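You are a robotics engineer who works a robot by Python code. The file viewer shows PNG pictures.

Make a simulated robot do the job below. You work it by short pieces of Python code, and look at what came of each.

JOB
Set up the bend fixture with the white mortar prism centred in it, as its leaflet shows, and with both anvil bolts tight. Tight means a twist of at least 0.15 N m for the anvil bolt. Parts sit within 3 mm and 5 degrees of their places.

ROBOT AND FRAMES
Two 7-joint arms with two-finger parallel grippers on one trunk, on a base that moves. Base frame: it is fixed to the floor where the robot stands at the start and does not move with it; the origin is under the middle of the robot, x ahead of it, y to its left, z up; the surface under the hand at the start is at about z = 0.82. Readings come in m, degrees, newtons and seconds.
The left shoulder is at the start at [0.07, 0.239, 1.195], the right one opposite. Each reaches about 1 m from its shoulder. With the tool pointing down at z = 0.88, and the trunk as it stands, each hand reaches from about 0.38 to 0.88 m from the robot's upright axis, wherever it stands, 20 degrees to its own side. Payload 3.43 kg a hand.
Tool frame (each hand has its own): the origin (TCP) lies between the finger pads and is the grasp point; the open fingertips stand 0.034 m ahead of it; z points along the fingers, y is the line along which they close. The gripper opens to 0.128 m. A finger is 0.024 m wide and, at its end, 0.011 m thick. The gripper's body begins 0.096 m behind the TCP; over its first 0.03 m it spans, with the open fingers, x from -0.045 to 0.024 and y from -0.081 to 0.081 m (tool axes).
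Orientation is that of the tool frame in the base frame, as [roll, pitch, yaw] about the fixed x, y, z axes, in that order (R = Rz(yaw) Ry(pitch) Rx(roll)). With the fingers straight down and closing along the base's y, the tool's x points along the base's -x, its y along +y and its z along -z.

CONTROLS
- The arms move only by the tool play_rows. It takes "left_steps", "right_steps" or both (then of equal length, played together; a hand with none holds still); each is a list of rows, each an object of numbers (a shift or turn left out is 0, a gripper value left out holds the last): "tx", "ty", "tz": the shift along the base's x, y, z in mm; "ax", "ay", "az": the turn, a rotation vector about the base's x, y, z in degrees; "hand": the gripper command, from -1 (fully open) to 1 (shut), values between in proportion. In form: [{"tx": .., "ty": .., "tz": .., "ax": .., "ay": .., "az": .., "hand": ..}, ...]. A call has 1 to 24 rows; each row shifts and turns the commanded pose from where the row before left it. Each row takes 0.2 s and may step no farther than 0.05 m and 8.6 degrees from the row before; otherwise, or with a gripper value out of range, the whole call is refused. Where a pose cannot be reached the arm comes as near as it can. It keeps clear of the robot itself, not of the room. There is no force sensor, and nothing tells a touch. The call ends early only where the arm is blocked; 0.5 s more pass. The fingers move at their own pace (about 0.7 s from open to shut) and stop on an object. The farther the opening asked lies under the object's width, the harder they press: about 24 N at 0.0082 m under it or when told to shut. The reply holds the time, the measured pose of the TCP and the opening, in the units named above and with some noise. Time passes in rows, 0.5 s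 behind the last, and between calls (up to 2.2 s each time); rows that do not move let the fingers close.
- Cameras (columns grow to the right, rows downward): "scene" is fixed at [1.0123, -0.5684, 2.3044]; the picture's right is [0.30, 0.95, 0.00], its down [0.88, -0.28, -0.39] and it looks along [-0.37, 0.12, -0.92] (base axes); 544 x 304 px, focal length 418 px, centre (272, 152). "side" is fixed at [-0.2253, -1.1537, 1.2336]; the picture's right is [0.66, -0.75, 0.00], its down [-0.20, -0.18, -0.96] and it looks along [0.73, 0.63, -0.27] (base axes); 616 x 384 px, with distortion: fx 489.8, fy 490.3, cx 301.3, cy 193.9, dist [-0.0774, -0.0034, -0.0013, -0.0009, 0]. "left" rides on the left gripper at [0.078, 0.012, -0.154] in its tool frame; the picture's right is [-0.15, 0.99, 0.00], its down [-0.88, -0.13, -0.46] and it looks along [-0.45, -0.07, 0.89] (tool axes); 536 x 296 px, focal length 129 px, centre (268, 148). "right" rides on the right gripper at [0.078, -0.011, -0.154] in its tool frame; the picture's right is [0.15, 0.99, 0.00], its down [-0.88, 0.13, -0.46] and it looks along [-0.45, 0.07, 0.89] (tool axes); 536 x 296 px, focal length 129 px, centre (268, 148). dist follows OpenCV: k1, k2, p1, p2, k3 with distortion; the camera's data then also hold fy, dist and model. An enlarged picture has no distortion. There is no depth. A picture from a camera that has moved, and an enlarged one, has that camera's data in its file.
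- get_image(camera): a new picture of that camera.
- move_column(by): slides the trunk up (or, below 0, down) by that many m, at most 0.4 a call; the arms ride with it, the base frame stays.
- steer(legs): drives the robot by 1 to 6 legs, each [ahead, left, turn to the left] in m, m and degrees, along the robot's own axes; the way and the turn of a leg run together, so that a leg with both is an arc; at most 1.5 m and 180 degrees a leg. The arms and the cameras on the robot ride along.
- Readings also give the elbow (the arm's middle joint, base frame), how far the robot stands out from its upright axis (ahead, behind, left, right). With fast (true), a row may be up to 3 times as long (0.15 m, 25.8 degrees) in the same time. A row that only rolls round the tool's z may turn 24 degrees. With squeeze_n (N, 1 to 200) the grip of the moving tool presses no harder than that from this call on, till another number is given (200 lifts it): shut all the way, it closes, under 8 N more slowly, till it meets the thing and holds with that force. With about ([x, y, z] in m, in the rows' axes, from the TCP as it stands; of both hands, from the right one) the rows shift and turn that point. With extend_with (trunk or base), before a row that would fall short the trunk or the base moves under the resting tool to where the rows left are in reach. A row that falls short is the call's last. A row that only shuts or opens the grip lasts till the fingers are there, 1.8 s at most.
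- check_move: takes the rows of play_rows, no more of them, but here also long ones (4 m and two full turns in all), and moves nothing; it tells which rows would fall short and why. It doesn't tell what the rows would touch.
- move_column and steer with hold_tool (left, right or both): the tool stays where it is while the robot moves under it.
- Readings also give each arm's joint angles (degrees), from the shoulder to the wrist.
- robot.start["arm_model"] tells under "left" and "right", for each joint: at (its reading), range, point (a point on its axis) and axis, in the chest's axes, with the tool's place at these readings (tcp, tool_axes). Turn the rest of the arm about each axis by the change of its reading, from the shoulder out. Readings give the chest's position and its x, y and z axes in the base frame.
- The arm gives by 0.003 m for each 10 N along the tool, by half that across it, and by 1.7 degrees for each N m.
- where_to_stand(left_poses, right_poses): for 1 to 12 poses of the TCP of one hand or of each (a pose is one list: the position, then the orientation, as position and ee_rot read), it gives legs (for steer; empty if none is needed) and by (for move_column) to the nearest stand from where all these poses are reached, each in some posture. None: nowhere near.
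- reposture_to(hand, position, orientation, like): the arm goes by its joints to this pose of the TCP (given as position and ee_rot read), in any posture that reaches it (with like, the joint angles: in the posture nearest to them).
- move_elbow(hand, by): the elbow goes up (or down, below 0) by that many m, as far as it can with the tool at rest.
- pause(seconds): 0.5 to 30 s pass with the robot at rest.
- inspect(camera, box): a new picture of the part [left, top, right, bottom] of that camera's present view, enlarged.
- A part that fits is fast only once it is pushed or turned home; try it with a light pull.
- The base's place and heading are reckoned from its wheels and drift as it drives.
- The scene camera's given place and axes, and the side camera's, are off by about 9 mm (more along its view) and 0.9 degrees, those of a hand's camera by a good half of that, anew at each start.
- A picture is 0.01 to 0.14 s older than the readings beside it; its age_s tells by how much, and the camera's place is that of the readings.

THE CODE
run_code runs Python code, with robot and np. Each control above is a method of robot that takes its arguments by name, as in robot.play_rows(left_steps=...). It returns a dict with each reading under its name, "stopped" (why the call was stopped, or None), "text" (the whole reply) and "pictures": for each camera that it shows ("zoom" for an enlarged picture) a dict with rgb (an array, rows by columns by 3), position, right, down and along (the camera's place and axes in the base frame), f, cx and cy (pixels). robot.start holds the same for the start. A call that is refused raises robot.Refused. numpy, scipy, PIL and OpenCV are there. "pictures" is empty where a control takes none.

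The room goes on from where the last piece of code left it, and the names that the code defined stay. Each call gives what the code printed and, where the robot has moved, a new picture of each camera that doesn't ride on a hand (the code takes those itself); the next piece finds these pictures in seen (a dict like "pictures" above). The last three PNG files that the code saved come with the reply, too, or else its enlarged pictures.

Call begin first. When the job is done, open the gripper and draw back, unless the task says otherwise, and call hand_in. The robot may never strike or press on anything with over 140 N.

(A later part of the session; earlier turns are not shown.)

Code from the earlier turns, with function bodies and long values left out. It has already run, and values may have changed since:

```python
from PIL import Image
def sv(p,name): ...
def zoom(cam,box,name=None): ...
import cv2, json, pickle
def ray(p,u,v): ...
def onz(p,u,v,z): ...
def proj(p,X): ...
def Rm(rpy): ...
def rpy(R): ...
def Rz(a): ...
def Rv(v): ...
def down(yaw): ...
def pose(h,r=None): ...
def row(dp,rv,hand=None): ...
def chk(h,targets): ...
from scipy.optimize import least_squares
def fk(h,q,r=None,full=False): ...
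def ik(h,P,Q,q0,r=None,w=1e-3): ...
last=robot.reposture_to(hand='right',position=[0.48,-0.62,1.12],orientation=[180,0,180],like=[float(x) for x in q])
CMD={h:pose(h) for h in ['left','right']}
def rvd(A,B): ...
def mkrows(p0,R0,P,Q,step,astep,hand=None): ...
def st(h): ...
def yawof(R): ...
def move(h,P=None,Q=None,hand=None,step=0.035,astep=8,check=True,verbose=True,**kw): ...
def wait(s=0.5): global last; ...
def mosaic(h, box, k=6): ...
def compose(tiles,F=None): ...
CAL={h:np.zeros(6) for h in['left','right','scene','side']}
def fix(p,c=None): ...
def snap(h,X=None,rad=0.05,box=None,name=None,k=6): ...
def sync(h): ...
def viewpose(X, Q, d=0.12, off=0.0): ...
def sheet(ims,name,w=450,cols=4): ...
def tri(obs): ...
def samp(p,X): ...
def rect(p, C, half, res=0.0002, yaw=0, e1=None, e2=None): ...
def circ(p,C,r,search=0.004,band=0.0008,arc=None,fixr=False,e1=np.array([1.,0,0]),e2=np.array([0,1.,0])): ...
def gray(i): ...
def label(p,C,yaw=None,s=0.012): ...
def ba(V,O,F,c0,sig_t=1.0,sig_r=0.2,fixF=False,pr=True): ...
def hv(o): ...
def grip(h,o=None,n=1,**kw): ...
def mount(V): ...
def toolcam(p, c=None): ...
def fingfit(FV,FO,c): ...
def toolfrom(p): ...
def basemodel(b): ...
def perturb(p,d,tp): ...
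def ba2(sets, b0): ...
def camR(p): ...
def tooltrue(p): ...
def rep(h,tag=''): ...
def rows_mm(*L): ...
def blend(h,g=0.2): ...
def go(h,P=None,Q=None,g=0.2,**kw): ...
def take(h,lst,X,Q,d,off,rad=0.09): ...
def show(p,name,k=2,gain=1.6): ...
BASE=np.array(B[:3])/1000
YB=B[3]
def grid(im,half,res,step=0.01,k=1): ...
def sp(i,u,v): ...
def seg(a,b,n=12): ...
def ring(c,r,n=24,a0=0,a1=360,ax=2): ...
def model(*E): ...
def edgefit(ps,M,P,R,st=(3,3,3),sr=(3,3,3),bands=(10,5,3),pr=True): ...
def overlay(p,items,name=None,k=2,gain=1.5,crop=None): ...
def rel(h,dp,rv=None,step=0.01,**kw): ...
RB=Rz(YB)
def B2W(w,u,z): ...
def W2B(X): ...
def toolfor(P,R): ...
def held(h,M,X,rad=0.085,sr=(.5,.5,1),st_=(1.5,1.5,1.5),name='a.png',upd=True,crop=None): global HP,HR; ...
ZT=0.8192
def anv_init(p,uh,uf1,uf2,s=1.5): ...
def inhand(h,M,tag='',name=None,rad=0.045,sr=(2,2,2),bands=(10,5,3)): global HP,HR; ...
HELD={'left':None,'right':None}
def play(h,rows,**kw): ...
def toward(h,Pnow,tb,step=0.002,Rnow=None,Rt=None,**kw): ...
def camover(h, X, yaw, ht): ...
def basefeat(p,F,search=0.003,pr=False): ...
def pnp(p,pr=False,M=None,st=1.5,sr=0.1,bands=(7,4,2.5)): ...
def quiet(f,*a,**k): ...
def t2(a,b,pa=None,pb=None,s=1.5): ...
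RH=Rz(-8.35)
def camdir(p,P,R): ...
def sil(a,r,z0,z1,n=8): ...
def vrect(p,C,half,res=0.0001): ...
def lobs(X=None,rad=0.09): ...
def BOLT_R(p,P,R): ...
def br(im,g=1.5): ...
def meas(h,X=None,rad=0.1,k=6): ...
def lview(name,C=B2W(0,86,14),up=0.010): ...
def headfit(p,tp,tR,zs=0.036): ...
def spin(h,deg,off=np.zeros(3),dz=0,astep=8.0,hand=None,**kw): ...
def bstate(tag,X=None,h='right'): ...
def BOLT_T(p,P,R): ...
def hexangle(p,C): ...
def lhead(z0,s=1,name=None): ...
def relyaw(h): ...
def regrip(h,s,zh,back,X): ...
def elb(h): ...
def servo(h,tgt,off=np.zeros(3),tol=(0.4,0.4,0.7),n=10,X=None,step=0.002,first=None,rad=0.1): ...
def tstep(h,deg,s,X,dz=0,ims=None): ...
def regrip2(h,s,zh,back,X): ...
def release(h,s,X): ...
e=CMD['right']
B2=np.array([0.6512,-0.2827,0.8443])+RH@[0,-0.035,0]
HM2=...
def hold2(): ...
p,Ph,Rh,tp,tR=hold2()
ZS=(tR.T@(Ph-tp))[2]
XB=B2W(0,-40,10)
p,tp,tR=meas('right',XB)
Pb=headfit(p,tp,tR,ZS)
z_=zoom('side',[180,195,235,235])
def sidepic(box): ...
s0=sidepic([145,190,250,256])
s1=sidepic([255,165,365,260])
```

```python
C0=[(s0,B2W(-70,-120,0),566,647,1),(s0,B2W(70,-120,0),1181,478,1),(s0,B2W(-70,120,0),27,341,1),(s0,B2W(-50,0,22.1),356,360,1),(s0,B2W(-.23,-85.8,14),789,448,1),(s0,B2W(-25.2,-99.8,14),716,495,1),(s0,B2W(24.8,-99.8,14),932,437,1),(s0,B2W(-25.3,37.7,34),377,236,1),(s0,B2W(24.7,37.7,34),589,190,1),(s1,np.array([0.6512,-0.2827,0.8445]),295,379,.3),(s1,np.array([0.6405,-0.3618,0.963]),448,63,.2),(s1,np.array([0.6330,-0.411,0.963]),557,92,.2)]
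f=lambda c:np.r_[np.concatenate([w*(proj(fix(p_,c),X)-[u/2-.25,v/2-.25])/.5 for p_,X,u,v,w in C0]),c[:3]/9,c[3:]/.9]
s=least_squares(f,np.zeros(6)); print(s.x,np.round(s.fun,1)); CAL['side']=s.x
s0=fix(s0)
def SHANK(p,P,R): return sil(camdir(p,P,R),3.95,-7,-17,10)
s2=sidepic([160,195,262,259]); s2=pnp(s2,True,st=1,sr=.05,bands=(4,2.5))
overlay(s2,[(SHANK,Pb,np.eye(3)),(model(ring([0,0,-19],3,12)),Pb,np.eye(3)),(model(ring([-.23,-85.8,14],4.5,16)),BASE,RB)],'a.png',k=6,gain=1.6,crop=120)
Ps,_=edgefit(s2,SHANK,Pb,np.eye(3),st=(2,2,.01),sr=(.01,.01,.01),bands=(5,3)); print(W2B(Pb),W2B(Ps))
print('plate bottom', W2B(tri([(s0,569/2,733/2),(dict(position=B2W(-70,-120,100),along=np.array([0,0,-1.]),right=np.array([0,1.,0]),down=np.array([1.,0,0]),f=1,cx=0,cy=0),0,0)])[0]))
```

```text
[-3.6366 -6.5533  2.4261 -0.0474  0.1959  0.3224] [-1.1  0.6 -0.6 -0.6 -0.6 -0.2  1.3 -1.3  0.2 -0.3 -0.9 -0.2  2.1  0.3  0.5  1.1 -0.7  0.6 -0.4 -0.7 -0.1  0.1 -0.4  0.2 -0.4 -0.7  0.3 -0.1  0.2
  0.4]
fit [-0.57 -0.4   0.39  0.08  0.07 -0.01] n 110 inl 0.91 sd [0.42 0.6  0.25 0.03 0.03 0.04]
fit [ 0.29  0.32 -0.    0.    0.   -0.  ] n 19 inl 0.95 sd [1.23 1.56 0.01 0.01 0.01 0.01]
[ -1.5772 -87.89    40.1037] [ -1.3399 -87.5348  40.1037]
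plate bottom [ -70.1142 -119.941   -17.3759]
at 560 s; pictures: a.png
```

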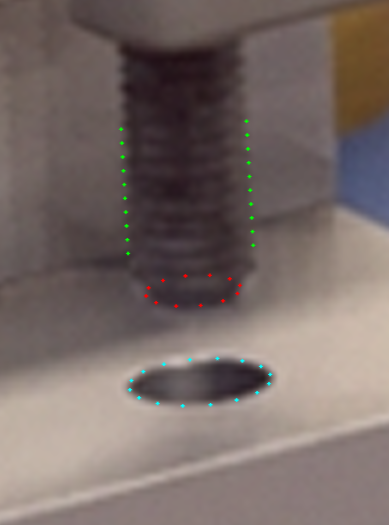

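```python
TIP=tR.T@(Pb-[0,0,0.019]-tp); print(TIP)
p,tp,tR=servo('right',(-0.15,-85.85,16),TIP,X=XB,first=(p,tp,tR),tol=(.3,.3,.8))
def sview(C,half=(0.022,0.02)):
    s=pnp(sidepic([160,195,262,259]),st=1,sr=.05,bands=(4,2.5)); return s,grid(br(vrect(s,C,half,0.0001),1.6),half,0.0001,0.005)
ims=[]
for z in(11.5,6,1.0,-1.0):
    e=B2W(-0.1,-85.9,z)-(tp+tR@TIP); e[:2]*=0.6
    rel('right',e,step=0.001,verbose=False); wait(0.5)
    p,tp,tR=meas('right',XB); b=W2B(tp+tR@TIP); print('tip',b,'true-cmd',(tp-CMD['right'][0])*1000,last['right_opening']); Pb=headfit(p,tp,tR,0.0359)
    ims.append(sview(B2W(0,-86,24))[1])
    if b[2]>z+2.0 or abs((tR.T@(Pb-tp))[0]-TIP[0])>0.0007: print('check'); break
Image.fromarray(np.hstack(ims)).save('a.png')
```

```text
[ 0.0008 -0.0001  0.0549]
  at [ -1.58 -87.89  21.1 ] tilt [ 0.15 -0.16] yaw -0.25 try 0
  at [  0.19 -85.59  14.84] tilt [ 0.12 -0.15] yaw -0.27 try 1
  at [  0.25 -85.55  14.95] tilt [ 0.15 -0.15] yaw -0.26 try 2
  at [ -0.55 -85.    16.34] tilt [ 0.14 -0.15] yaw -0.24 try 3
  at [ -1.08 -85.79  16.49] tilt [ 0.16 -0.15] yaw -0.26 try 4
  at [ -0.41 -85.78  15.7 ] tilt [ 0.14 -0.17] yaw -0.28 try 5
tip [ -0.5169 -86.3928  11.6347] true-cmd [-1.3832 -0.9224 -0.1428] 0.0126
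   head in tool [ 0.55 -0.19 36.29] base [ -0.34 -86.4   30.26]
tip [ -0.4047 -85.826    7.0207] true-cmd [-1.5067 -0.6324  0.8782] 0.0126
   head in tool [ 0.53 -0.21 36.33] base [ -0.22 -85.85  25.61]
tip [  0.393  -85.7752   0.1564] true-cmd [-0.8499 -0.6317  0.0342] 0.0126
   head in tool [ 0.56 -0.26 36.27] base [  0.56 -85.84  18.8 ]
tip [  0.1435 -86.0484  -0.3011] true-cmd [-0.92   -0.8985  0.7342] 0.0126
   head in tool [ 0.74 -0.22 36.33] base [  0.11 -86.1   18.28]
at 574 s; pictures: scene, side, a.png
```

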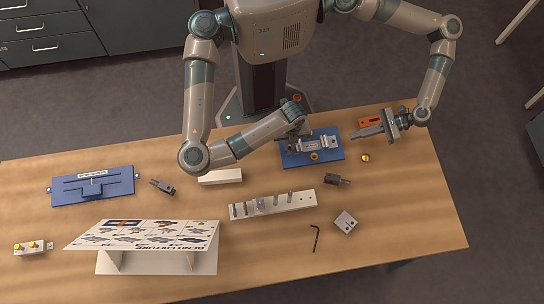

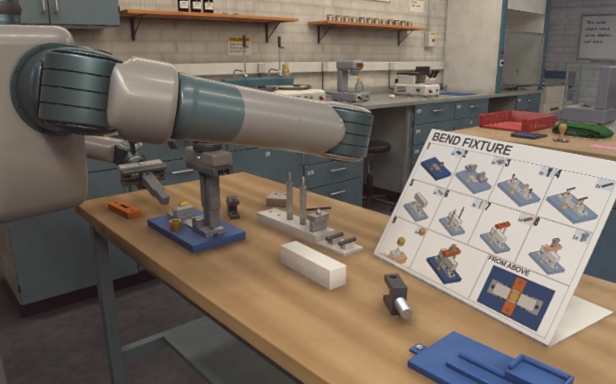

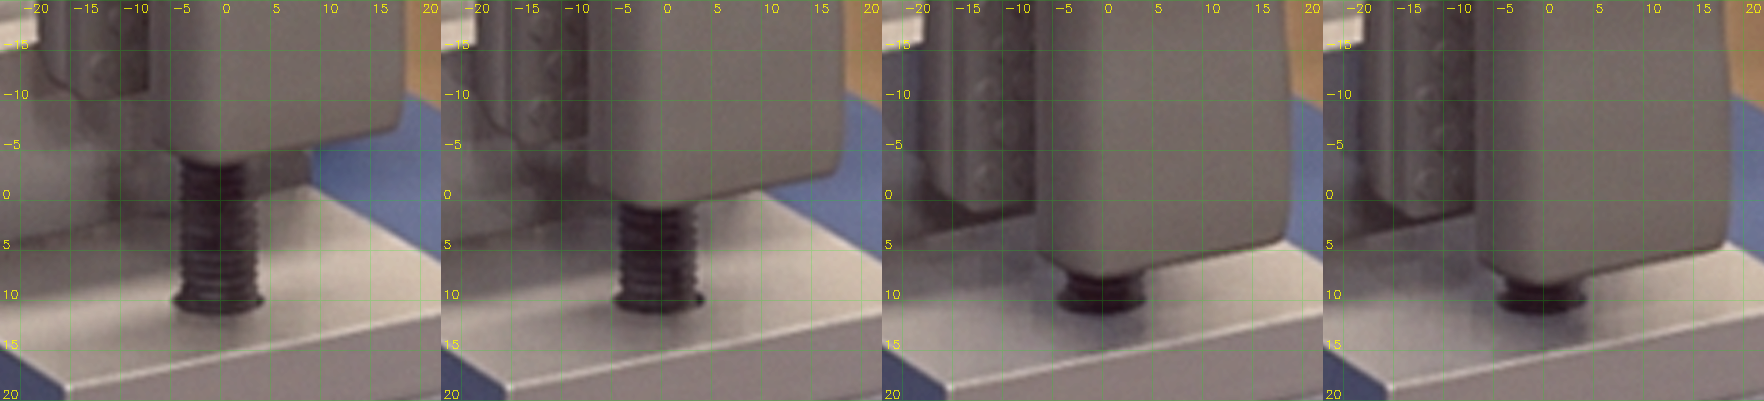

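```python
def BOLT_S(p,P,R):
    a=camdir(p,P,R); return model(ring([0,0,8],6.4,14,a+125,a+235),ring([0,0,0],6.5,14,a-55,a+55),sil(a,6.5,1,7,5))
def shead(z0):
    s=pnp(sidepic([160,195,262,259]),st=1,sr=.05,bands=(4,2.5)); P,R=edgefit(s,BOLT_S,B2W(0,-86,z0),RB,st=(.2,.2,2),sr=(.01,.01,.01),bands=(4,2.5),pr=False)
    print('   side cam: head underside',np.round(W2B(P),2)); return overlay(s,[(BOLT_S,P,R)],None,k=6,gain=1.6,crop=90),W2B(P)[2]
OFF=np.array([0.0006,-0.0002,0])
rel('right',[0,0,-0.0012],step=0.0004,verbose=False); p,tp,tR=bstate('press',XB)
spin('right',270,OFF); p,tp,tR=bstate('ccw270',XB)
spin('right',-280,OFF,dz=-0.0008); p,tp,tR=bstate('cw280',XB)
def unhand(h):
    HELD[h]=None; grip(h,0.017,2); rel(h,[0,0,0.024],step=0.008,verbose=False); wait(0.5)
unhand('right'); i1,z=shead(17.8); elb('right')
regrip2('right',-1,z,280,XB); spin('right',-280,dz=-0.0009); p,tp,tR=bstate('cw280',XB)
unhand('right'); i2,z=shead(z-0.97)
sheet([i1,i2],'a.png',400,2)
```

```text
press tool [  0.52 -85.87  54.61] yaw -0.35 true-cmd [-1.1 -0.9  1.9] [-0.05 -0.39 -0.3 ] open 0.0126 q7 111.5
ccw270 tool [  0.21 -87.72  52.55] yaw -90.47 true-cmd [-1.2 -1.9 -0.1] [-0.3  -0.02 -0.42] open 0.0113 q7 -156.8
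cw280 tool [  1.55 -86.21  51.66] yaw -10.55 true-cmd [-0.2 -1.3 -0.2] [ 0.06 -0.46 -0.49] open 0.0113 q7 121.5
right opening 0.0165
   side cam: head underside [  0.06 -86.03  17.86]
elbow [0.4879, -0.6278, 1.1139] chest z 1.1899
  at [ -0.27 -85.73  52.22] tilt [-0.01 -0.01] yaw -90.54 try 6
right opening 0.012
cw280 tool [  0.02 -85.7   51.54] yaw -10.42 true-cmd [-1.8 -1.4  0.2] [-0.17  0.16 -0.36] open 0.0119 q7 120.5
right opening 0.0171
   side cam: head underside [  0.03 -86.01  16.87]
at 623 s; pictures: scene, side, a.png
```

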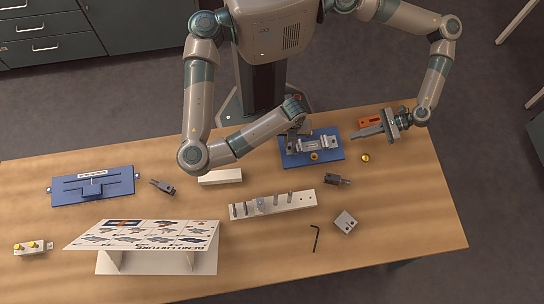

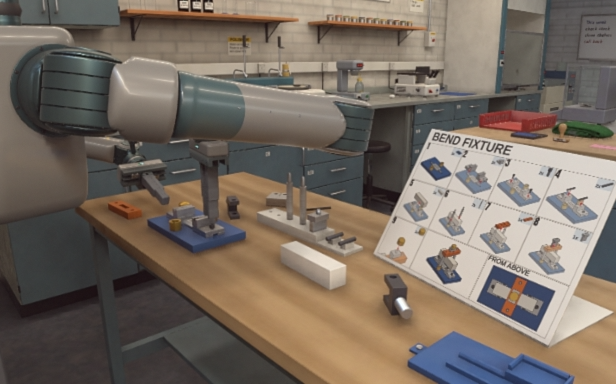

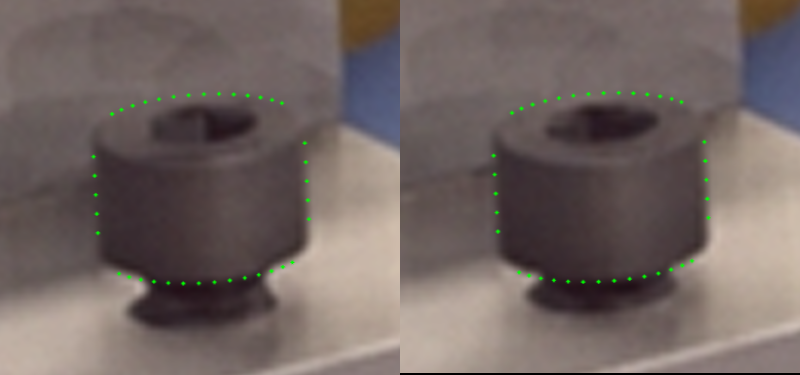

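```python
ims=[]
for k in range(3):
    regrip2('right',-1,max(z,15.5),280,XB); spin('right',-280,dz=-0.0009 if k<2 else -0.0004); p,tp,tR=bstate('cw280',XB)
    unhand('right'); i2,z=shead(max(z-0.97,14)); ims.append(i2)
sheet(ims,'a.png',400,3)
```

```text
at [  0.23 -85.84  51.23] tilt [ 0.01 -0.22] yaw -90.66 try 3
right opening 0.0119
cw280 tool [  0.33 -85.94  49.79] yaw -10.82 true-cmd [-1.3 -1.6  1. ] [ 0.11  0.02 -0.76] open 0.0117 q7 120.5
right opening 0.0169
   side cam: head underside [  0.03 -86.02  15.1 ]
  at [  0.2  -86.02  50.45] tilt [0.21 0.11] yaw -90.68 try 9
right opening 0.0117
cw280 tool [  0.12 -85.78  49.66] yaw -10.46 true-cmd [-1.7 -1.7  2.5] [-0.09 -0.08 -0.4 ] open 0.0117 q7 120.2
right opening 0.0166
   side cam: head underside [  0.07 -86.03  14.67]
  at [ -0.24 -86.15  50.3 ] tilt [0.05 0.23] yaw -90.99 try 8
right opening 0.0122
cw280 tool [  0.09 -85.77  49.05] yaw -10.71 true-cmd [-2.4 -1.1  2. ] [-0.02  0.06 -0.66] open 0.0122 q7 120.1
right opening 0.0175
   side cam: head underside [ -0.01 -85.99  14.16]
at 717 s; pictures: scene, side, a.png
```

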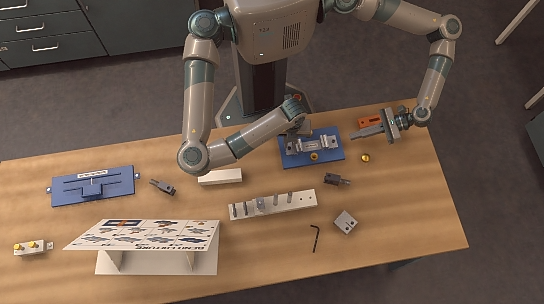

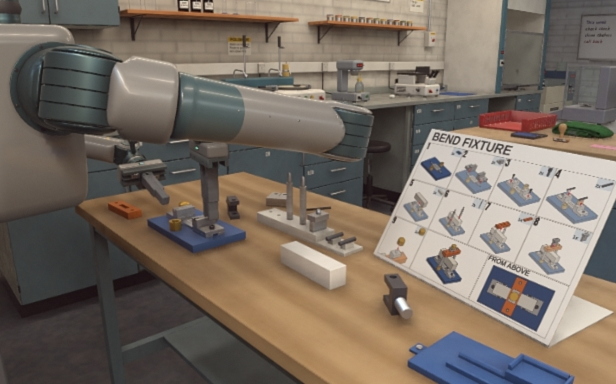

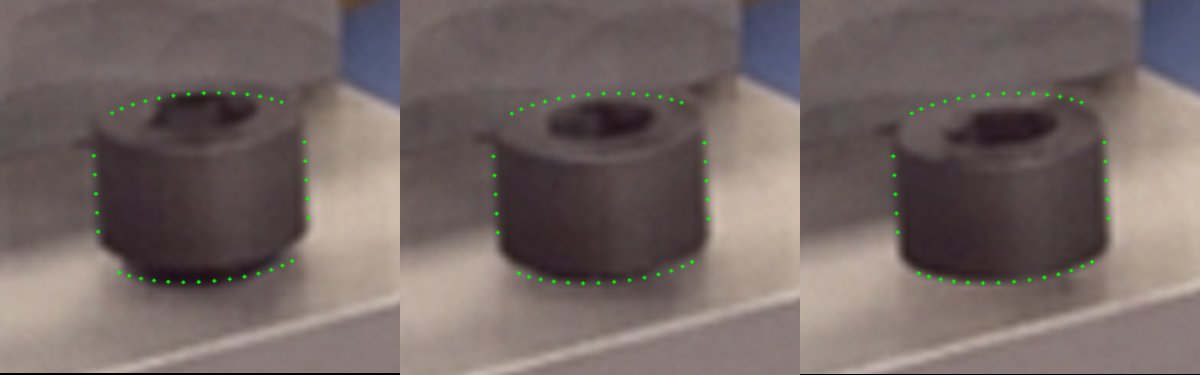

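```python
regrip2('right',-1,14,190,XB)
tstep('right',0,-1,XB)
for d in [-15]*6: p,tp,tR=tstep('right',d,-1,XB)
release('right',-1,XB); wait(0.5); i2,z=shead(14)
rel('right',[0,0,0.04],step=0.015,verbose=False); sync('right')
go('right',[0.56,-0.25,1.03],down(-8),hand=hv(0.05),g=0.3)
go('right',[0.74,-0.29,1.03],g=0.3)
go('right',[0.80,-0.30,0.93],down(0),g=0.3); wait(0.5)
k1=snap('right',[0.795,-0.305,0.822],0.06); show(k1,'a.png',2,1.6)
```

```text
at [  0.18 -85.78  49.44] tilt [-0.02 -0.08] yaw 179.13 try 3
right opening 0.0121
turn 0 lag -0.79 yaw 179.16 hex 22.9 tool [  0.7 -86.   49.2] open 0.0121
turn -15 lag -0.60 yaw 164.35 hex 21.6 tool [  0.5 -86.2  49.1] open 0.0121
turn -15 lag -0.79 yaw 149.16 hex -16.2 tool [  0.4 -86.2  49.1] open 0.0121
turn -15 lag -0.70 yaw 134.25 hex -16.9 tool [ -0.  -84.8  47.6] open 0.0122
turn -15 lag -0.73 yaw 119.21 hex -21.1 tool [ -0.6 -85.3  49.2] open 0.0121
turn -15 lag -0.95 yaw 104.00 hex -22.5 tool [ -0.1 -86.1  49.1] open 0.0116
turn -15 lag -0.58 yaw 89.37 hex -16.7 tool [ -0.  -84.6  49.1] open 0.0116
right opening 0.0167
turn 0 lag -0.61 yaw 89.34 hex -22.0 tool [ -0.4 -84.3  49.4] open 0.0167
   side cam: head underside [ -0.01 -85.99  14.24]
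right pos [ 0.5591 -0.2491  1.0306] yaw -8.3 tilt [-0.13 -0.18] err mm [-0.9  0.9  0.6] deg [-0.18  0.13 -0.3 ] open 0.0498 q [ 92  18 -81 105  94 -99  96]
right pos [ 0.7411 -0.2899  1.0294] yaw -8.2 tilt [-0.13 -0.18] err mm [ 1.1  0.1 -0.6] deg [-0.13  0.09 -0.11] open 0.0498 q [ 93  12 -83  66  90 -98  62]
right pos [ 0.7957 -0.2974  0.9304] yaw -0.3 tilt [ 0.1 -0.2] err mm [-4.3  2.6  0.4] deg [-0.2 -0.1 -0.3] open 0.0498 q [ 86   7 -85  50  84 -91  42]
at 752 s; pictures: scene, side, a.png
```

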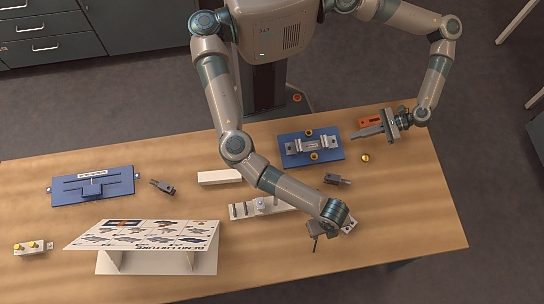

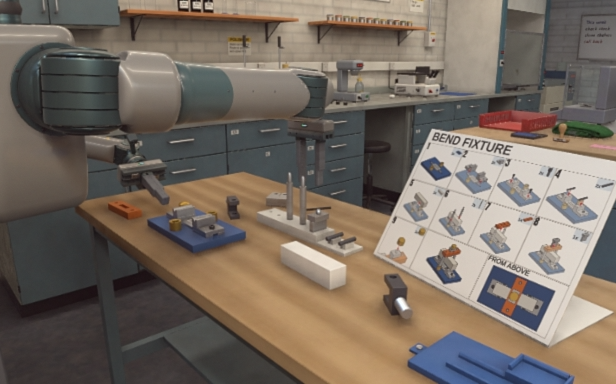

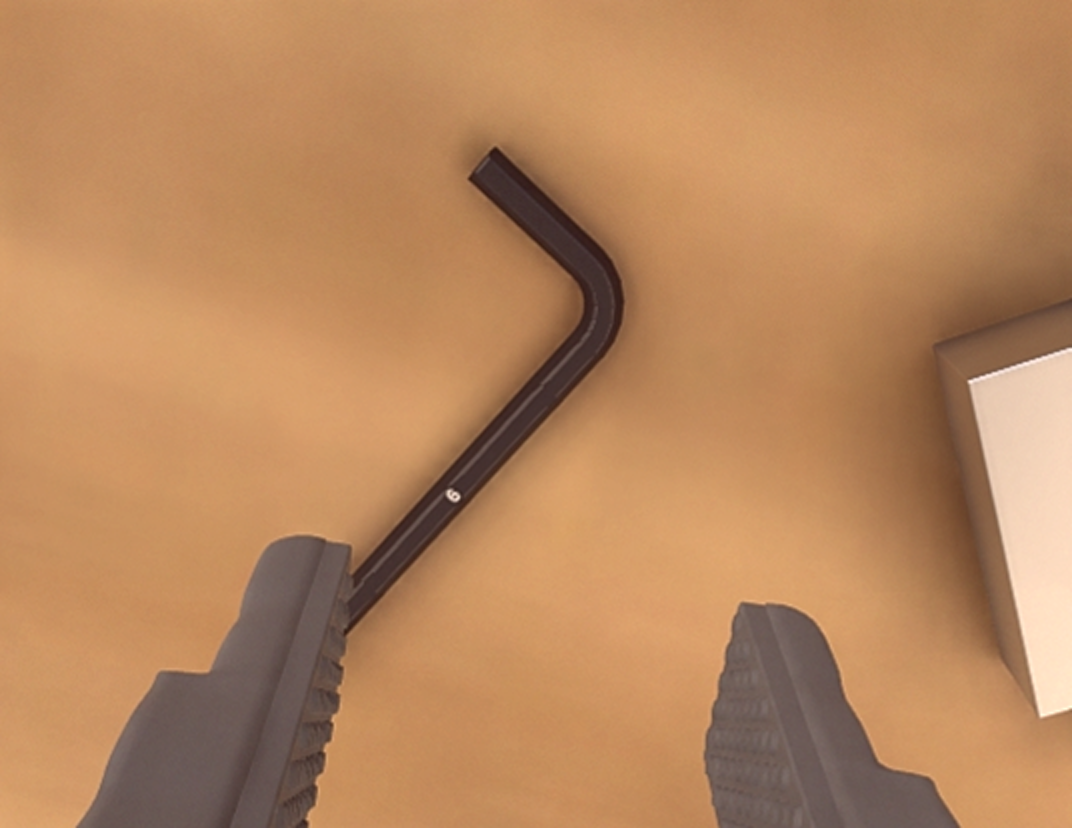

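```python
a=onz(k1,453/2,495/2,ZT+.006); b=onz(k1,590/2,340/2,ZT+.004); print(a,b,np.degrees(np.arctan2(*(a-b)[[1,0]])))
go('right',[0.81,-0.32,0.91],down(-30),g=0.3); wait(0.5)
k2=snap('right',[0.80,-0.31,0.822],0.06)
KC=np.array([0.80,-0.31,ZT+.003])
Image.fromarray(grid(br(rect(k2,KC,(0.045,0.06),0.000125,-30),1.6),(0.045,0.06),0.000125)).save('a.png')
zoom('scene',[290,215,350,260],'b.png')
```

```text
[ 0.8004 -0.3119  0.8252] [ 0.7704 -0.2923  0.8232] -33.1936998109627
right pos [ 0.8097 -0.3193  0.9094] yaw -29.8 tilt [-0.15 -0.26] err mm [-0.3  0.7 -0.6] deg [-0.26  0.15  0.2 ] open 0.0498 q [ 86   7 -87  45  85 -88  68]
at 754 s; pictures: scene, side, a.png, b.png
```

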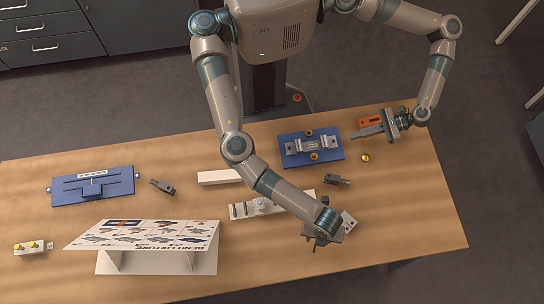

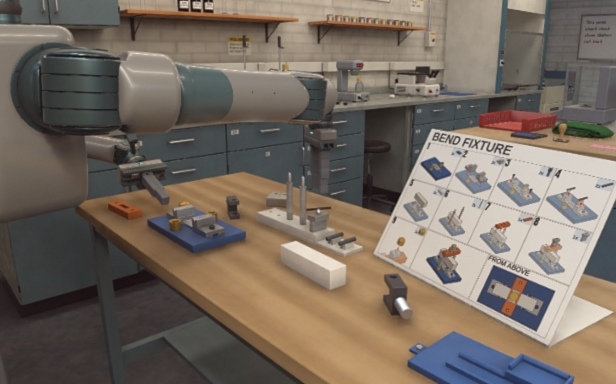

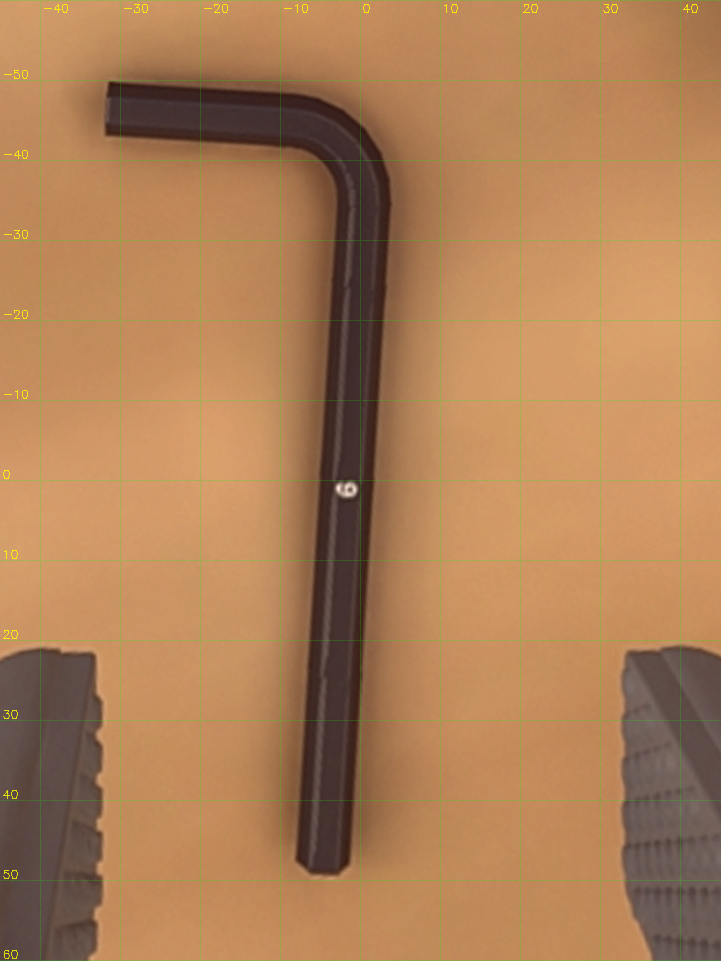

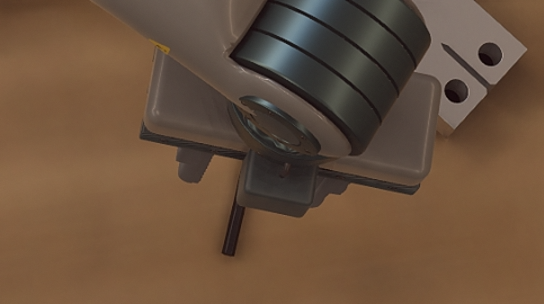

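```python
HV=[(3.42*np.cos(a),3.42*np.sin(a)) for a in np.radians(np.arange(0,360,60))]
def KEYM(p,P,R,x0=12,x1=90,y0=12,y1=31,ends=True):
    c=R.T@(p['position']-P)*1000; out=[]
    an=[np.arctan2(np.cross([-c[1],-c[2]],[a-c[1],b-c[2]]),1e3) for a,b in HV]
    for i in(np.argmin(an),np.argmax(an)): out.append(seg([x0,*HV[i]],[x1,*HV[i]],int((x1-x0)/3)))
    an=[np.arctan2(np.cross([-c[0],-c[2]],[a-c[0],b-c[2]]),1e3) for a,b in HV]
    for i in(np.argmin(an),np.argmax(an)): out.append(seg([HV[i][0],-y0,HV[i][1]],[HV[i][0],-y1,HV[i][1]],12))
    return model(*out)
import warnings; warnings.filterwarnings('ignore')
PK=KC+Rz(-30)@[-0.0447,0.0008,0]; RK=Rz(-33.4)
PK,RK=edgefit(k2,KEYM,PK,RK,st=(1,1,.01),sr=(.01,.01,1),bands=(5,3)); PK0,RK0=PK.copy(),RK.copy(); print(PK0,rpy(RK0)); yK=rpy(RK)[2]
G=PK+RK@[0.062,0,0]
go('right',[G[0],G[1],ZT+0.034+0.012],down(yK),hand=hv(0.02),step=0.008,g=0.3); wait(0.5)
def keylook():
    p=snap('right',PK0+RK0@[0.035,-0.01,0],0.05); P,R=edgefit(p,KEYM,PK0,RK0,st=(1.5,1.5,.01),sr=(.01,.01,1),bands=(7,4,3),pr=False); tp,tR=tooltrue(p)
    print('grip pt in tool',tR.T@(P+R@[0.062,0,0]-tp)*1000,'yaw',yawof(tR)-rpy(R)[2],'read z',last['right_position'][2],'cam z',tp[2],'cmd z',CMD['right'][0][2]); return p,P,R,tp,tR
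p,P,R,tp,tR=keylook()
d=P+R@[0.062,0,0]-tp; d[2]=ZT+0.034+0.0002-(tp[2]+CMD['right'][0][2]+last['right_position'][2])/3
rel('right',d,step=0.002,hand=hv(0.014)); wait(0.5); p,P,R,tp,tR=keylook(); overlay(p,[(KEYM,P,R)],'a.png',k=1.5)
show(sidepic([285,190,345,228]),'b.png',1.5,1.5)
```

```text
fit [ 0.37  0.07 -0.    0.    0.   -0.17] n 76 inl 1.00 sd [0.09 0.06 0.01 0.01 0.01 0.1 ]
[ 0.7621 -0.2869  0.8222] [ -0.       0.0001 -33.5715]
right pos [ 0.8145 -0.3229  0.8652] yaw -33.5 tilt [ 0.11 -0.19] err mm [ 0.8 -1.7 -0. ] deg [-0.19 -0.11  0.07] open 0.0198 q [ 82   6 -87  42  83 -85  69]
grip pt in tool [ 0.1509  1.8277 42.08  ] yaw 0.145842497310106 read z 0.8651 cam z 0.8642768771352134 cmd z 0.8652000000000001
right pos [ 0.8155 -0.3215  0.8541] yaw -33.5 tilt [ 0.22 -0.39] err mm [ 0.4 -1.3  0.4] deg [-0.33 -0.19  0.05] open 0.0136 q [ 81   5 -87  40  82 -84  68]
grip pt in tool [ 0.2991 -0.693  31.7088] yaw 0.3267373205699471 read z 0.854 cam z 0.8539092353242128 cmd z 0.8537410409549292
at 758 s; pictures: scene, side, a.png, b.png
```

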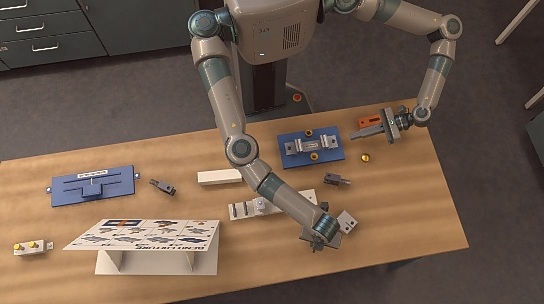

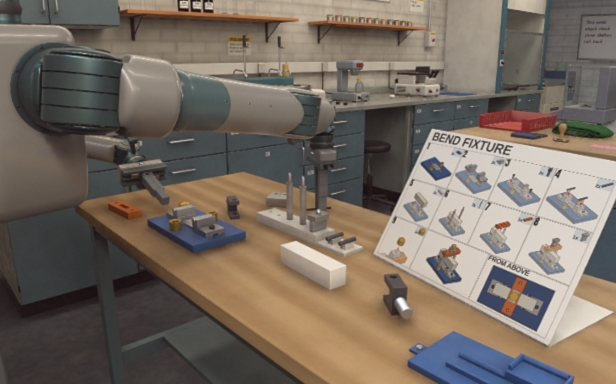

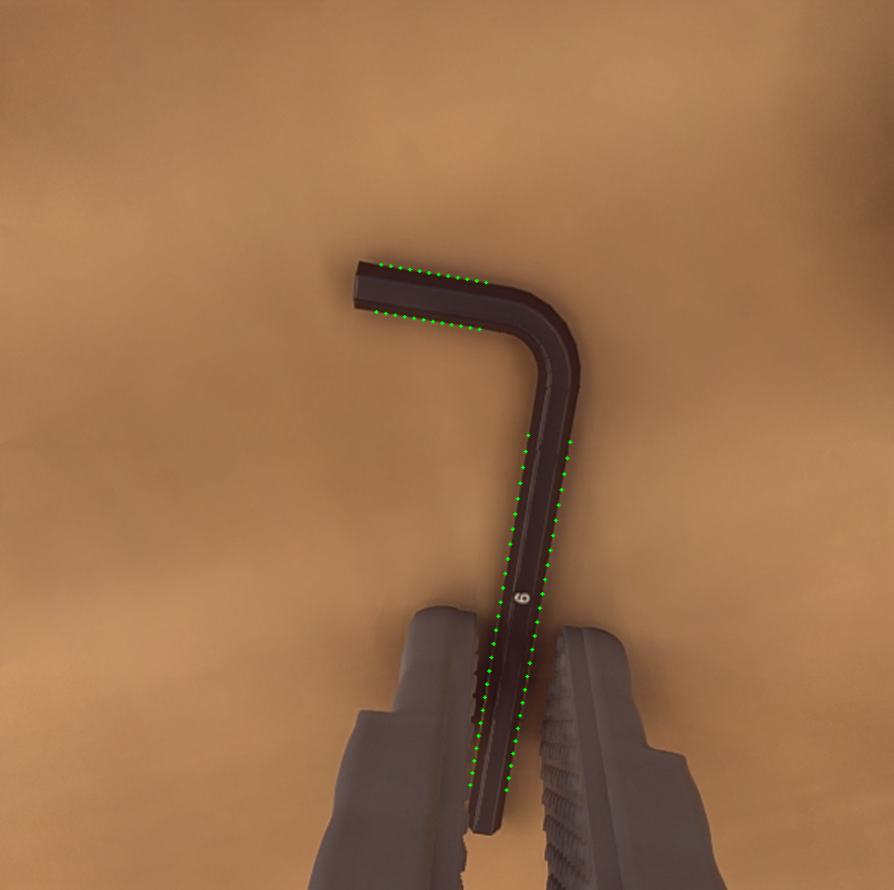

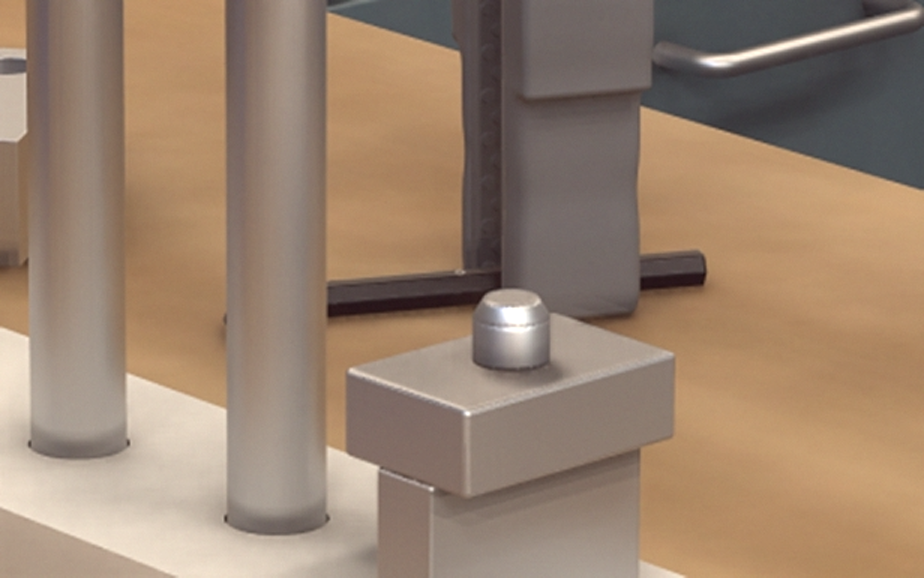

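```python
rel('right',[0,0,-0.0007],step=0.00025,verbose=False)
play('right',[dict(hand=hv(0.009))]); grip('right',None,3); HELD['right']=last['right_opening']
HR=tR.T@R; HP=np.array([0,0,0.0312])-HR@[0.062,0,0]
def keyhand(h,name=None,**kw):
    global HP,HR
    p=snap(h,CMD[h][0]+CMD[h][1]@(HP+HR@[0.035,-0.01,0]),0.05); q=toolcam(p)
    M=lambda p,P,R:KEYM(p,P,R,**kw)
    HP,HR=edgefit(q,M,HP,HR,st=(1.5,1.5,.3),sr=(1,1,2),bands=(8,4,3),pr=False); print('key in tool',HP*1000,'\n',HR,last[h+'_opening'])
    if name: overlay(q,[(M,HP,HR)],name,k=1.5)
rel('right',[0,0,0.007],step=0.0015); wait(0.5); keyhand('right','a.png',x1=50)
show(sidepic([285,185,345,223]),'b.png',1.5,1.5)
```

```text
right opening 0.0062
right pos [ 0.8148 -0.321   0.8611] yaw -33.9 tilt [ 0.05 -0.28] err mm [-0.3 -0.8  1.1] deg [-0.22 -0.02 -0.35] open 0.0062 q [ 82   5 -87  40  82 -85  69]
key in tool [62.5301  0.4823 30.9713] 
 [[-0.9994 -0.005  -0.0337]
 [-0.0048  1.     -0.007 ]
 [ 0.0337 -0.0069 -0.9994]] 0.0062
at 763 s; pictures: scene, side, a.png, b.png
```

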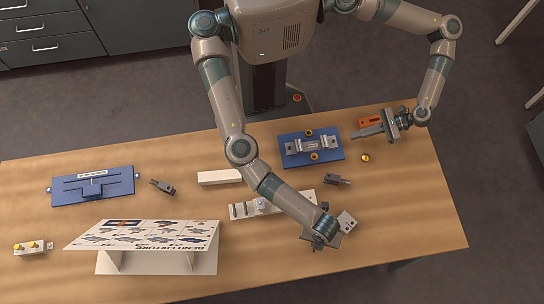

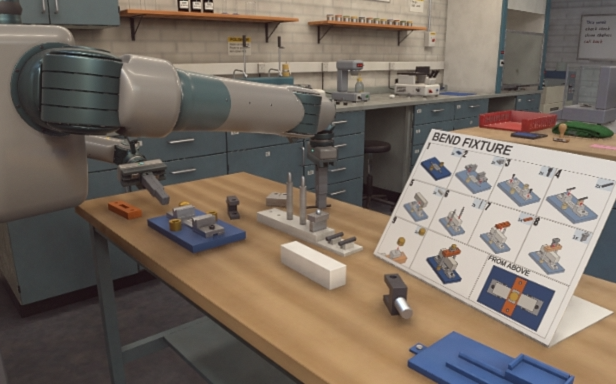

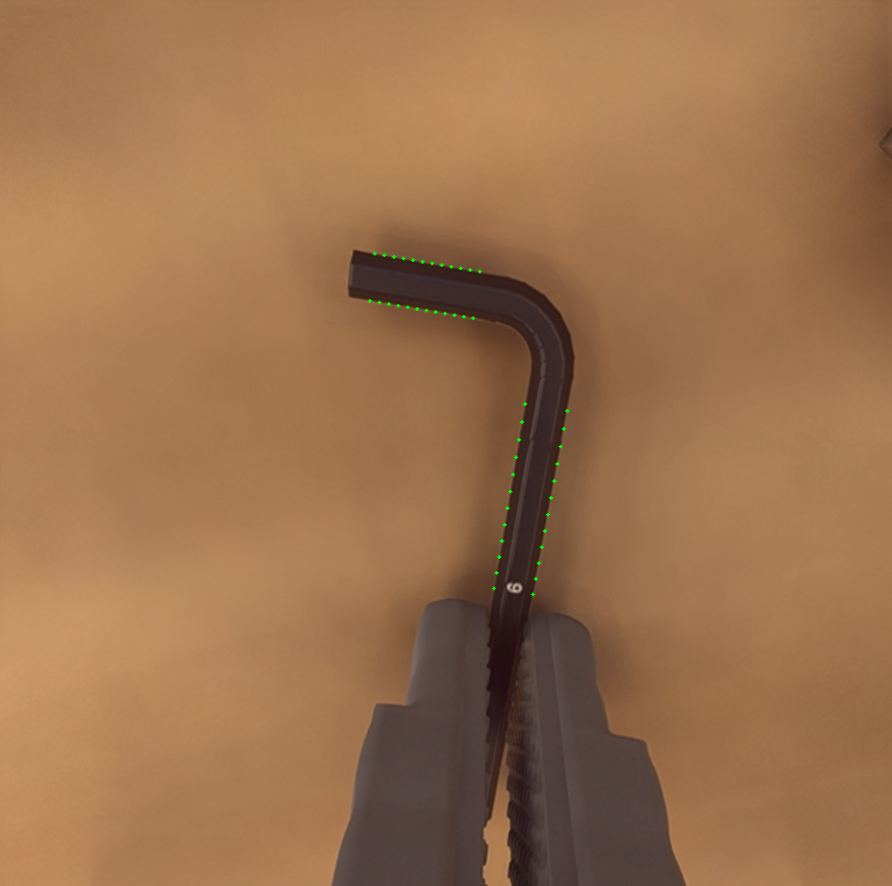

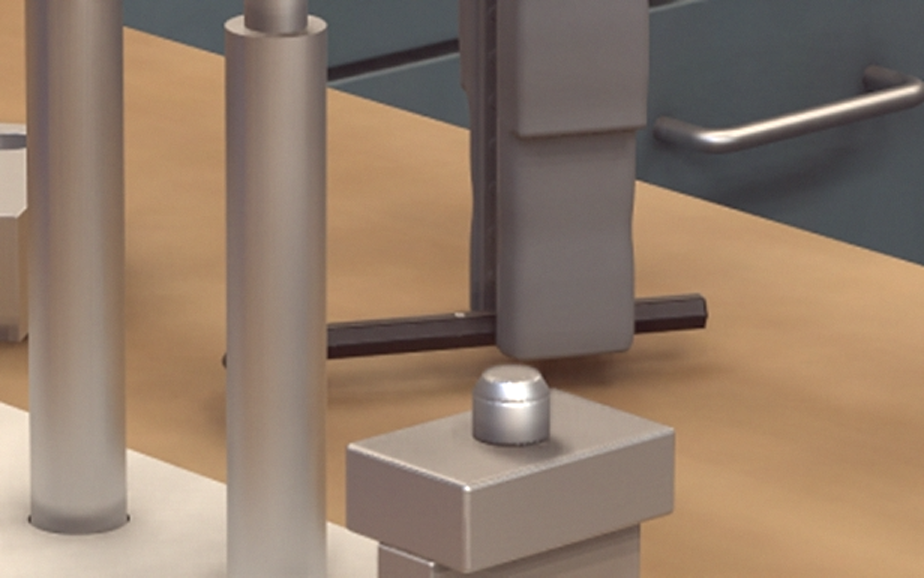

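```python
HR=down(0).T@np.eye(3)@Rz(0.28); HP=np.array([0.0625,0.0004,0.0312]); KR_P,KR_R=HP.copy(),HR.copy()
go('left',CMD['left'][0]+[0,0.01,0.09],step=0.02,g=0.1)
go('left',[0.55,0.10,1.05],down(45),hand=hv(0.03),g=0.2)
RKh=Rv([60,0,0]); PKh=np.array([0.65,-0.05,0.95])
QL=Rv([-30,0,0])@down(0); PL=PKh-QL@[0.005,0,0.018]
go('left',PL-QL[:,2]*0.09,QL,g=0.2)
go('right',[0.79,-0.31,0.90],step=0.01,g=0.1)
go('right',[0.73,-0.22,0.97],down(0),step=0.015,g=0.1)
P,Q=toolfor(PKh,RKh); print(P,rpy(Q))
go('right',P+[0,-0.05,0.01],Q,step=0.015,astep=5,g=0.1); elb('right')
go('right',P,Q,step=0.015,g=0.1)
go('left',PL-QL[:,2]*0.045,QL,step=0.012,g=0.2); wait(0.5)
def both():
    pr=snap('right',PKh+[0.02,0,0],0.05); pl=snap('left',PKh+[0.02,0,0],0.05); return pr,pl
pr,pl=both(); tp,tR=tooltrue(pr); M=lambda p,P,R:KEYM(p,P,R,x1=48)
P,R=edgefit([pr,pl],M,tp+tR@HP,tR@HR,st=(2,2,2),sr=(2,2,2),bands=(10,5,3)); lp,lR=tooltrue(pl)
print('key in left tool',lR.T@(P-lp)*1000,'\n',lR.T@R)
overlay(pr,[(M,P,R)],'a.png',k=1.3); overlay(pl,[(M,P,R)],'b.png',k=1.3)
```

```text
left pos [ 0.4879 -0.0193  0.9701] yaw 82.1 tilt [ -7.58 -53.2 ] err mm [ 1.8  0.9 -0. ] deg [0.25 0.03 0.25] open 0.0 q [ 52  70 -65 112 -36  58 -84]
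left pos [0.5497 0.1003 1.0501] yaw 44.8 tilt [0.14 0.14] err mm [-0.3  0.3  0.1] deg [ 0.14 -0.14 -0.2 ] open 0.03 q [ 88  59 -72 115 -84 105 -79]
left pos [0.6544 0.0053 1.0424] yaw 0.1 tilt [  0.05 -28.73] err mm [-0.6  1.3 -1.1] deg [-0.1 -0.   0.1] open 0.03 q [  78   50  -63   94  -74   87 -136]
right pos [ 0.7877 -0.3126  0.8998] yaw -33.9 tilt [ 0.05 -0.28] err mm [-2.3 -2.6 -0.2] deg [-0.22 -0.02 -0.35] open 0.0062 q [ 84  10 -85  53  82 -89  78]
right pos [ 0.7296 -0.2225  0.9712] yaw -0.3 tilt [ 0.1 -0. ] err mm [-0.4 -2.5  1.2] deg [-0.  -0.1 -0.3] open 0.0062 q [ 90   6 -86  65  88 -94  59]
[ 0.7125 -0.0774  0.965 ] [120.0003  -0.2425 179.86  ]
right pos [ 0.7122 -0.1293  0.9779] yaw -0.4 tilt [ 0.2  49.67] err mm [-0.3 -1.9  2.9] deg [ 0.1   0.06 -0.26] open 0.0062 q [ 65  16 -60  78 100 -58  45]
elbow [0.4773, -0.5776, 1.0282] chest z 1.1934
right pos [ 0.7129 -0.0808  0.9674] yaw -0.4 tilt [ 0.15 49.62] err mm [ 0.4 -3.4  2.4] deg [ 0.    0.16 -0.26] open 0.0062 q [ 65  11 -61  74  98 -56  45]
left pos [ 0.6559 -0.0189  1.0059] yaw 0.2 tilt [  0.1  -28.65] err mm [ 0.9 -0.4  1.3] deg [0.  0.  0.2] open 0.03 q [  76   49  -66   95  -77   83 -135]
fit [-0.2  -1.5   0.79 -0.09  0.6  -0.41] n 96 inl 1.00 sd [0.09 0.12 0.11 0.33 0.2  0.23]
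key in left tool [ 5.802  -2.1844 60.6452] 
 [[-0.9999 -0.0147  0.0081]
 [-0.0081  0.0009 -1.    ]
 [ 0.0147 -0.9999 -0.001 ]]
at 780 s; pictures: scene, side, a.png, b.png
```

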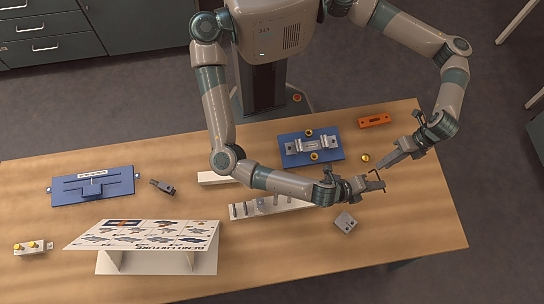

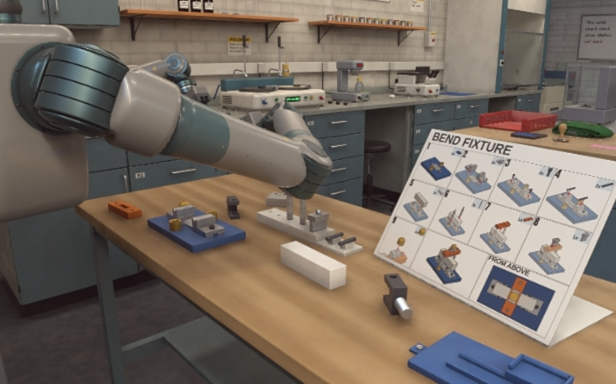

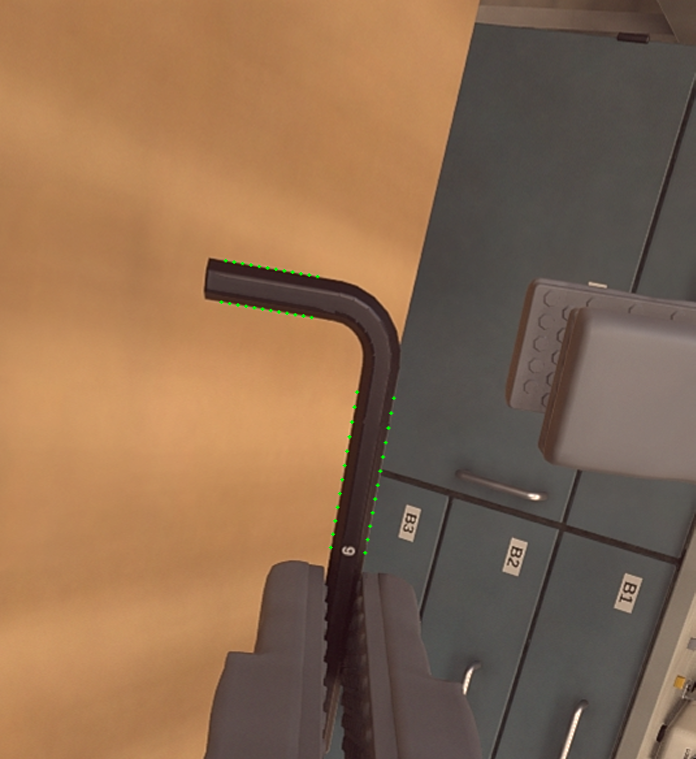

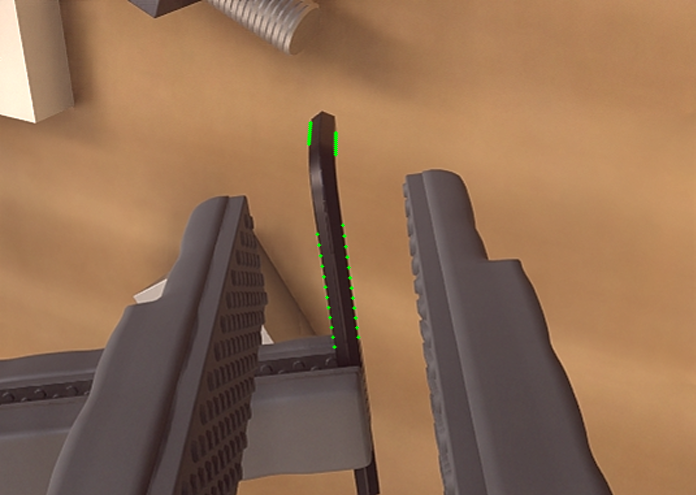

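```python
last=robot.move_elbow(hand='right',by=0.1); elb('right'); st('right'); st('left'); wait(0.5)
def keyboth(show_=False):
    pr,pl=both(); tp,tR=tooltrue(pr); M=lambda p,P,R:KEYM(p,P,R,x0=20,x1=48,y0=19)
    P,R=edgefit([pr,pl],M,tp+tR@KR_P,tR@KR_R,st=(2,2,2),sr=(1,1,1),bands=(10,5,3),pr=False); lp,lR=tooltrue(pl)
    print('key in left tool',lR.T@(P-lp)*1000,'rot',rvd(lR.T@R,QL.T@RKh))
    if show_: overlay(pr,[(M,P,R)],'a.png',k=1.3); overlay(pl,[(M,P,R)],'b.png',k=1.3)
    return P,R,lp,lR
P,R,lp,lR=keyboth()
rel('left',P-lR@[0.005,0,0.030]-lp,step=0.006); wait(0.5); P,R,lp,lR=keyboth()
rel('left',P-lR@[0.005,0,0.018]-lp,step=0.004,hand=hv(0.016)); wait(0.5); P,R,lp,lR=keyboth(True)
```

```text
elbow [0.5086, -0.5602, 1.1266] chest z 1.1958
right pos [ 0.7132 -0.0798  0.9669] yaw -0.5 tilt [ 0.33 49.67] err mm [ 0.7 -2.1  1.7] deg [ 0.1  -0.06 -0.33] open 0.0062 q [ 81  15 -91  74 128 -37  34]
left pos [ 0.6555 -0.0197  1.0045] yaw 0.2 tilt [  0.1  -28.65] err mm [ 0.3 -1.1 -0.3] deg [0.   0.   0.16] open 0.03 q [  76   49  -66   95  -77   83 -135]
key in left tool [ 6.403  -1.9444 62.1523] rot [-0.1137  0.8954  0.5343]
left pos [ 0.6547 -0.0375  0.9777] yaw 0.2 tilt [  0.1  -28.65] err mm [ 0.9 -1.1 -0.3] deg [0.   0.   0.16] open 0.03 q [  74   47  -66   96  -80   80 -134]
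key in left tool [ 5.3196 -0.5803 30.5091] rot [-0.1008  0.9737  0.65  ]
left pos [ 0.6542 -0.0445  0.9675] yaw -0.2 tilt [ -0.27 -28.82] err mm [ 0.7 -1.4  0.1] deg [-0.2   0.2  -0.24] open 0.016 q [  73   47  -67   96  -80   80 -134]
key in left tool [ 3.4714  0.0675 17.1675] rot [-0.0157  0.6183  0.1993]
at 785 s; pictures: scene, side, a.png, b.png
```

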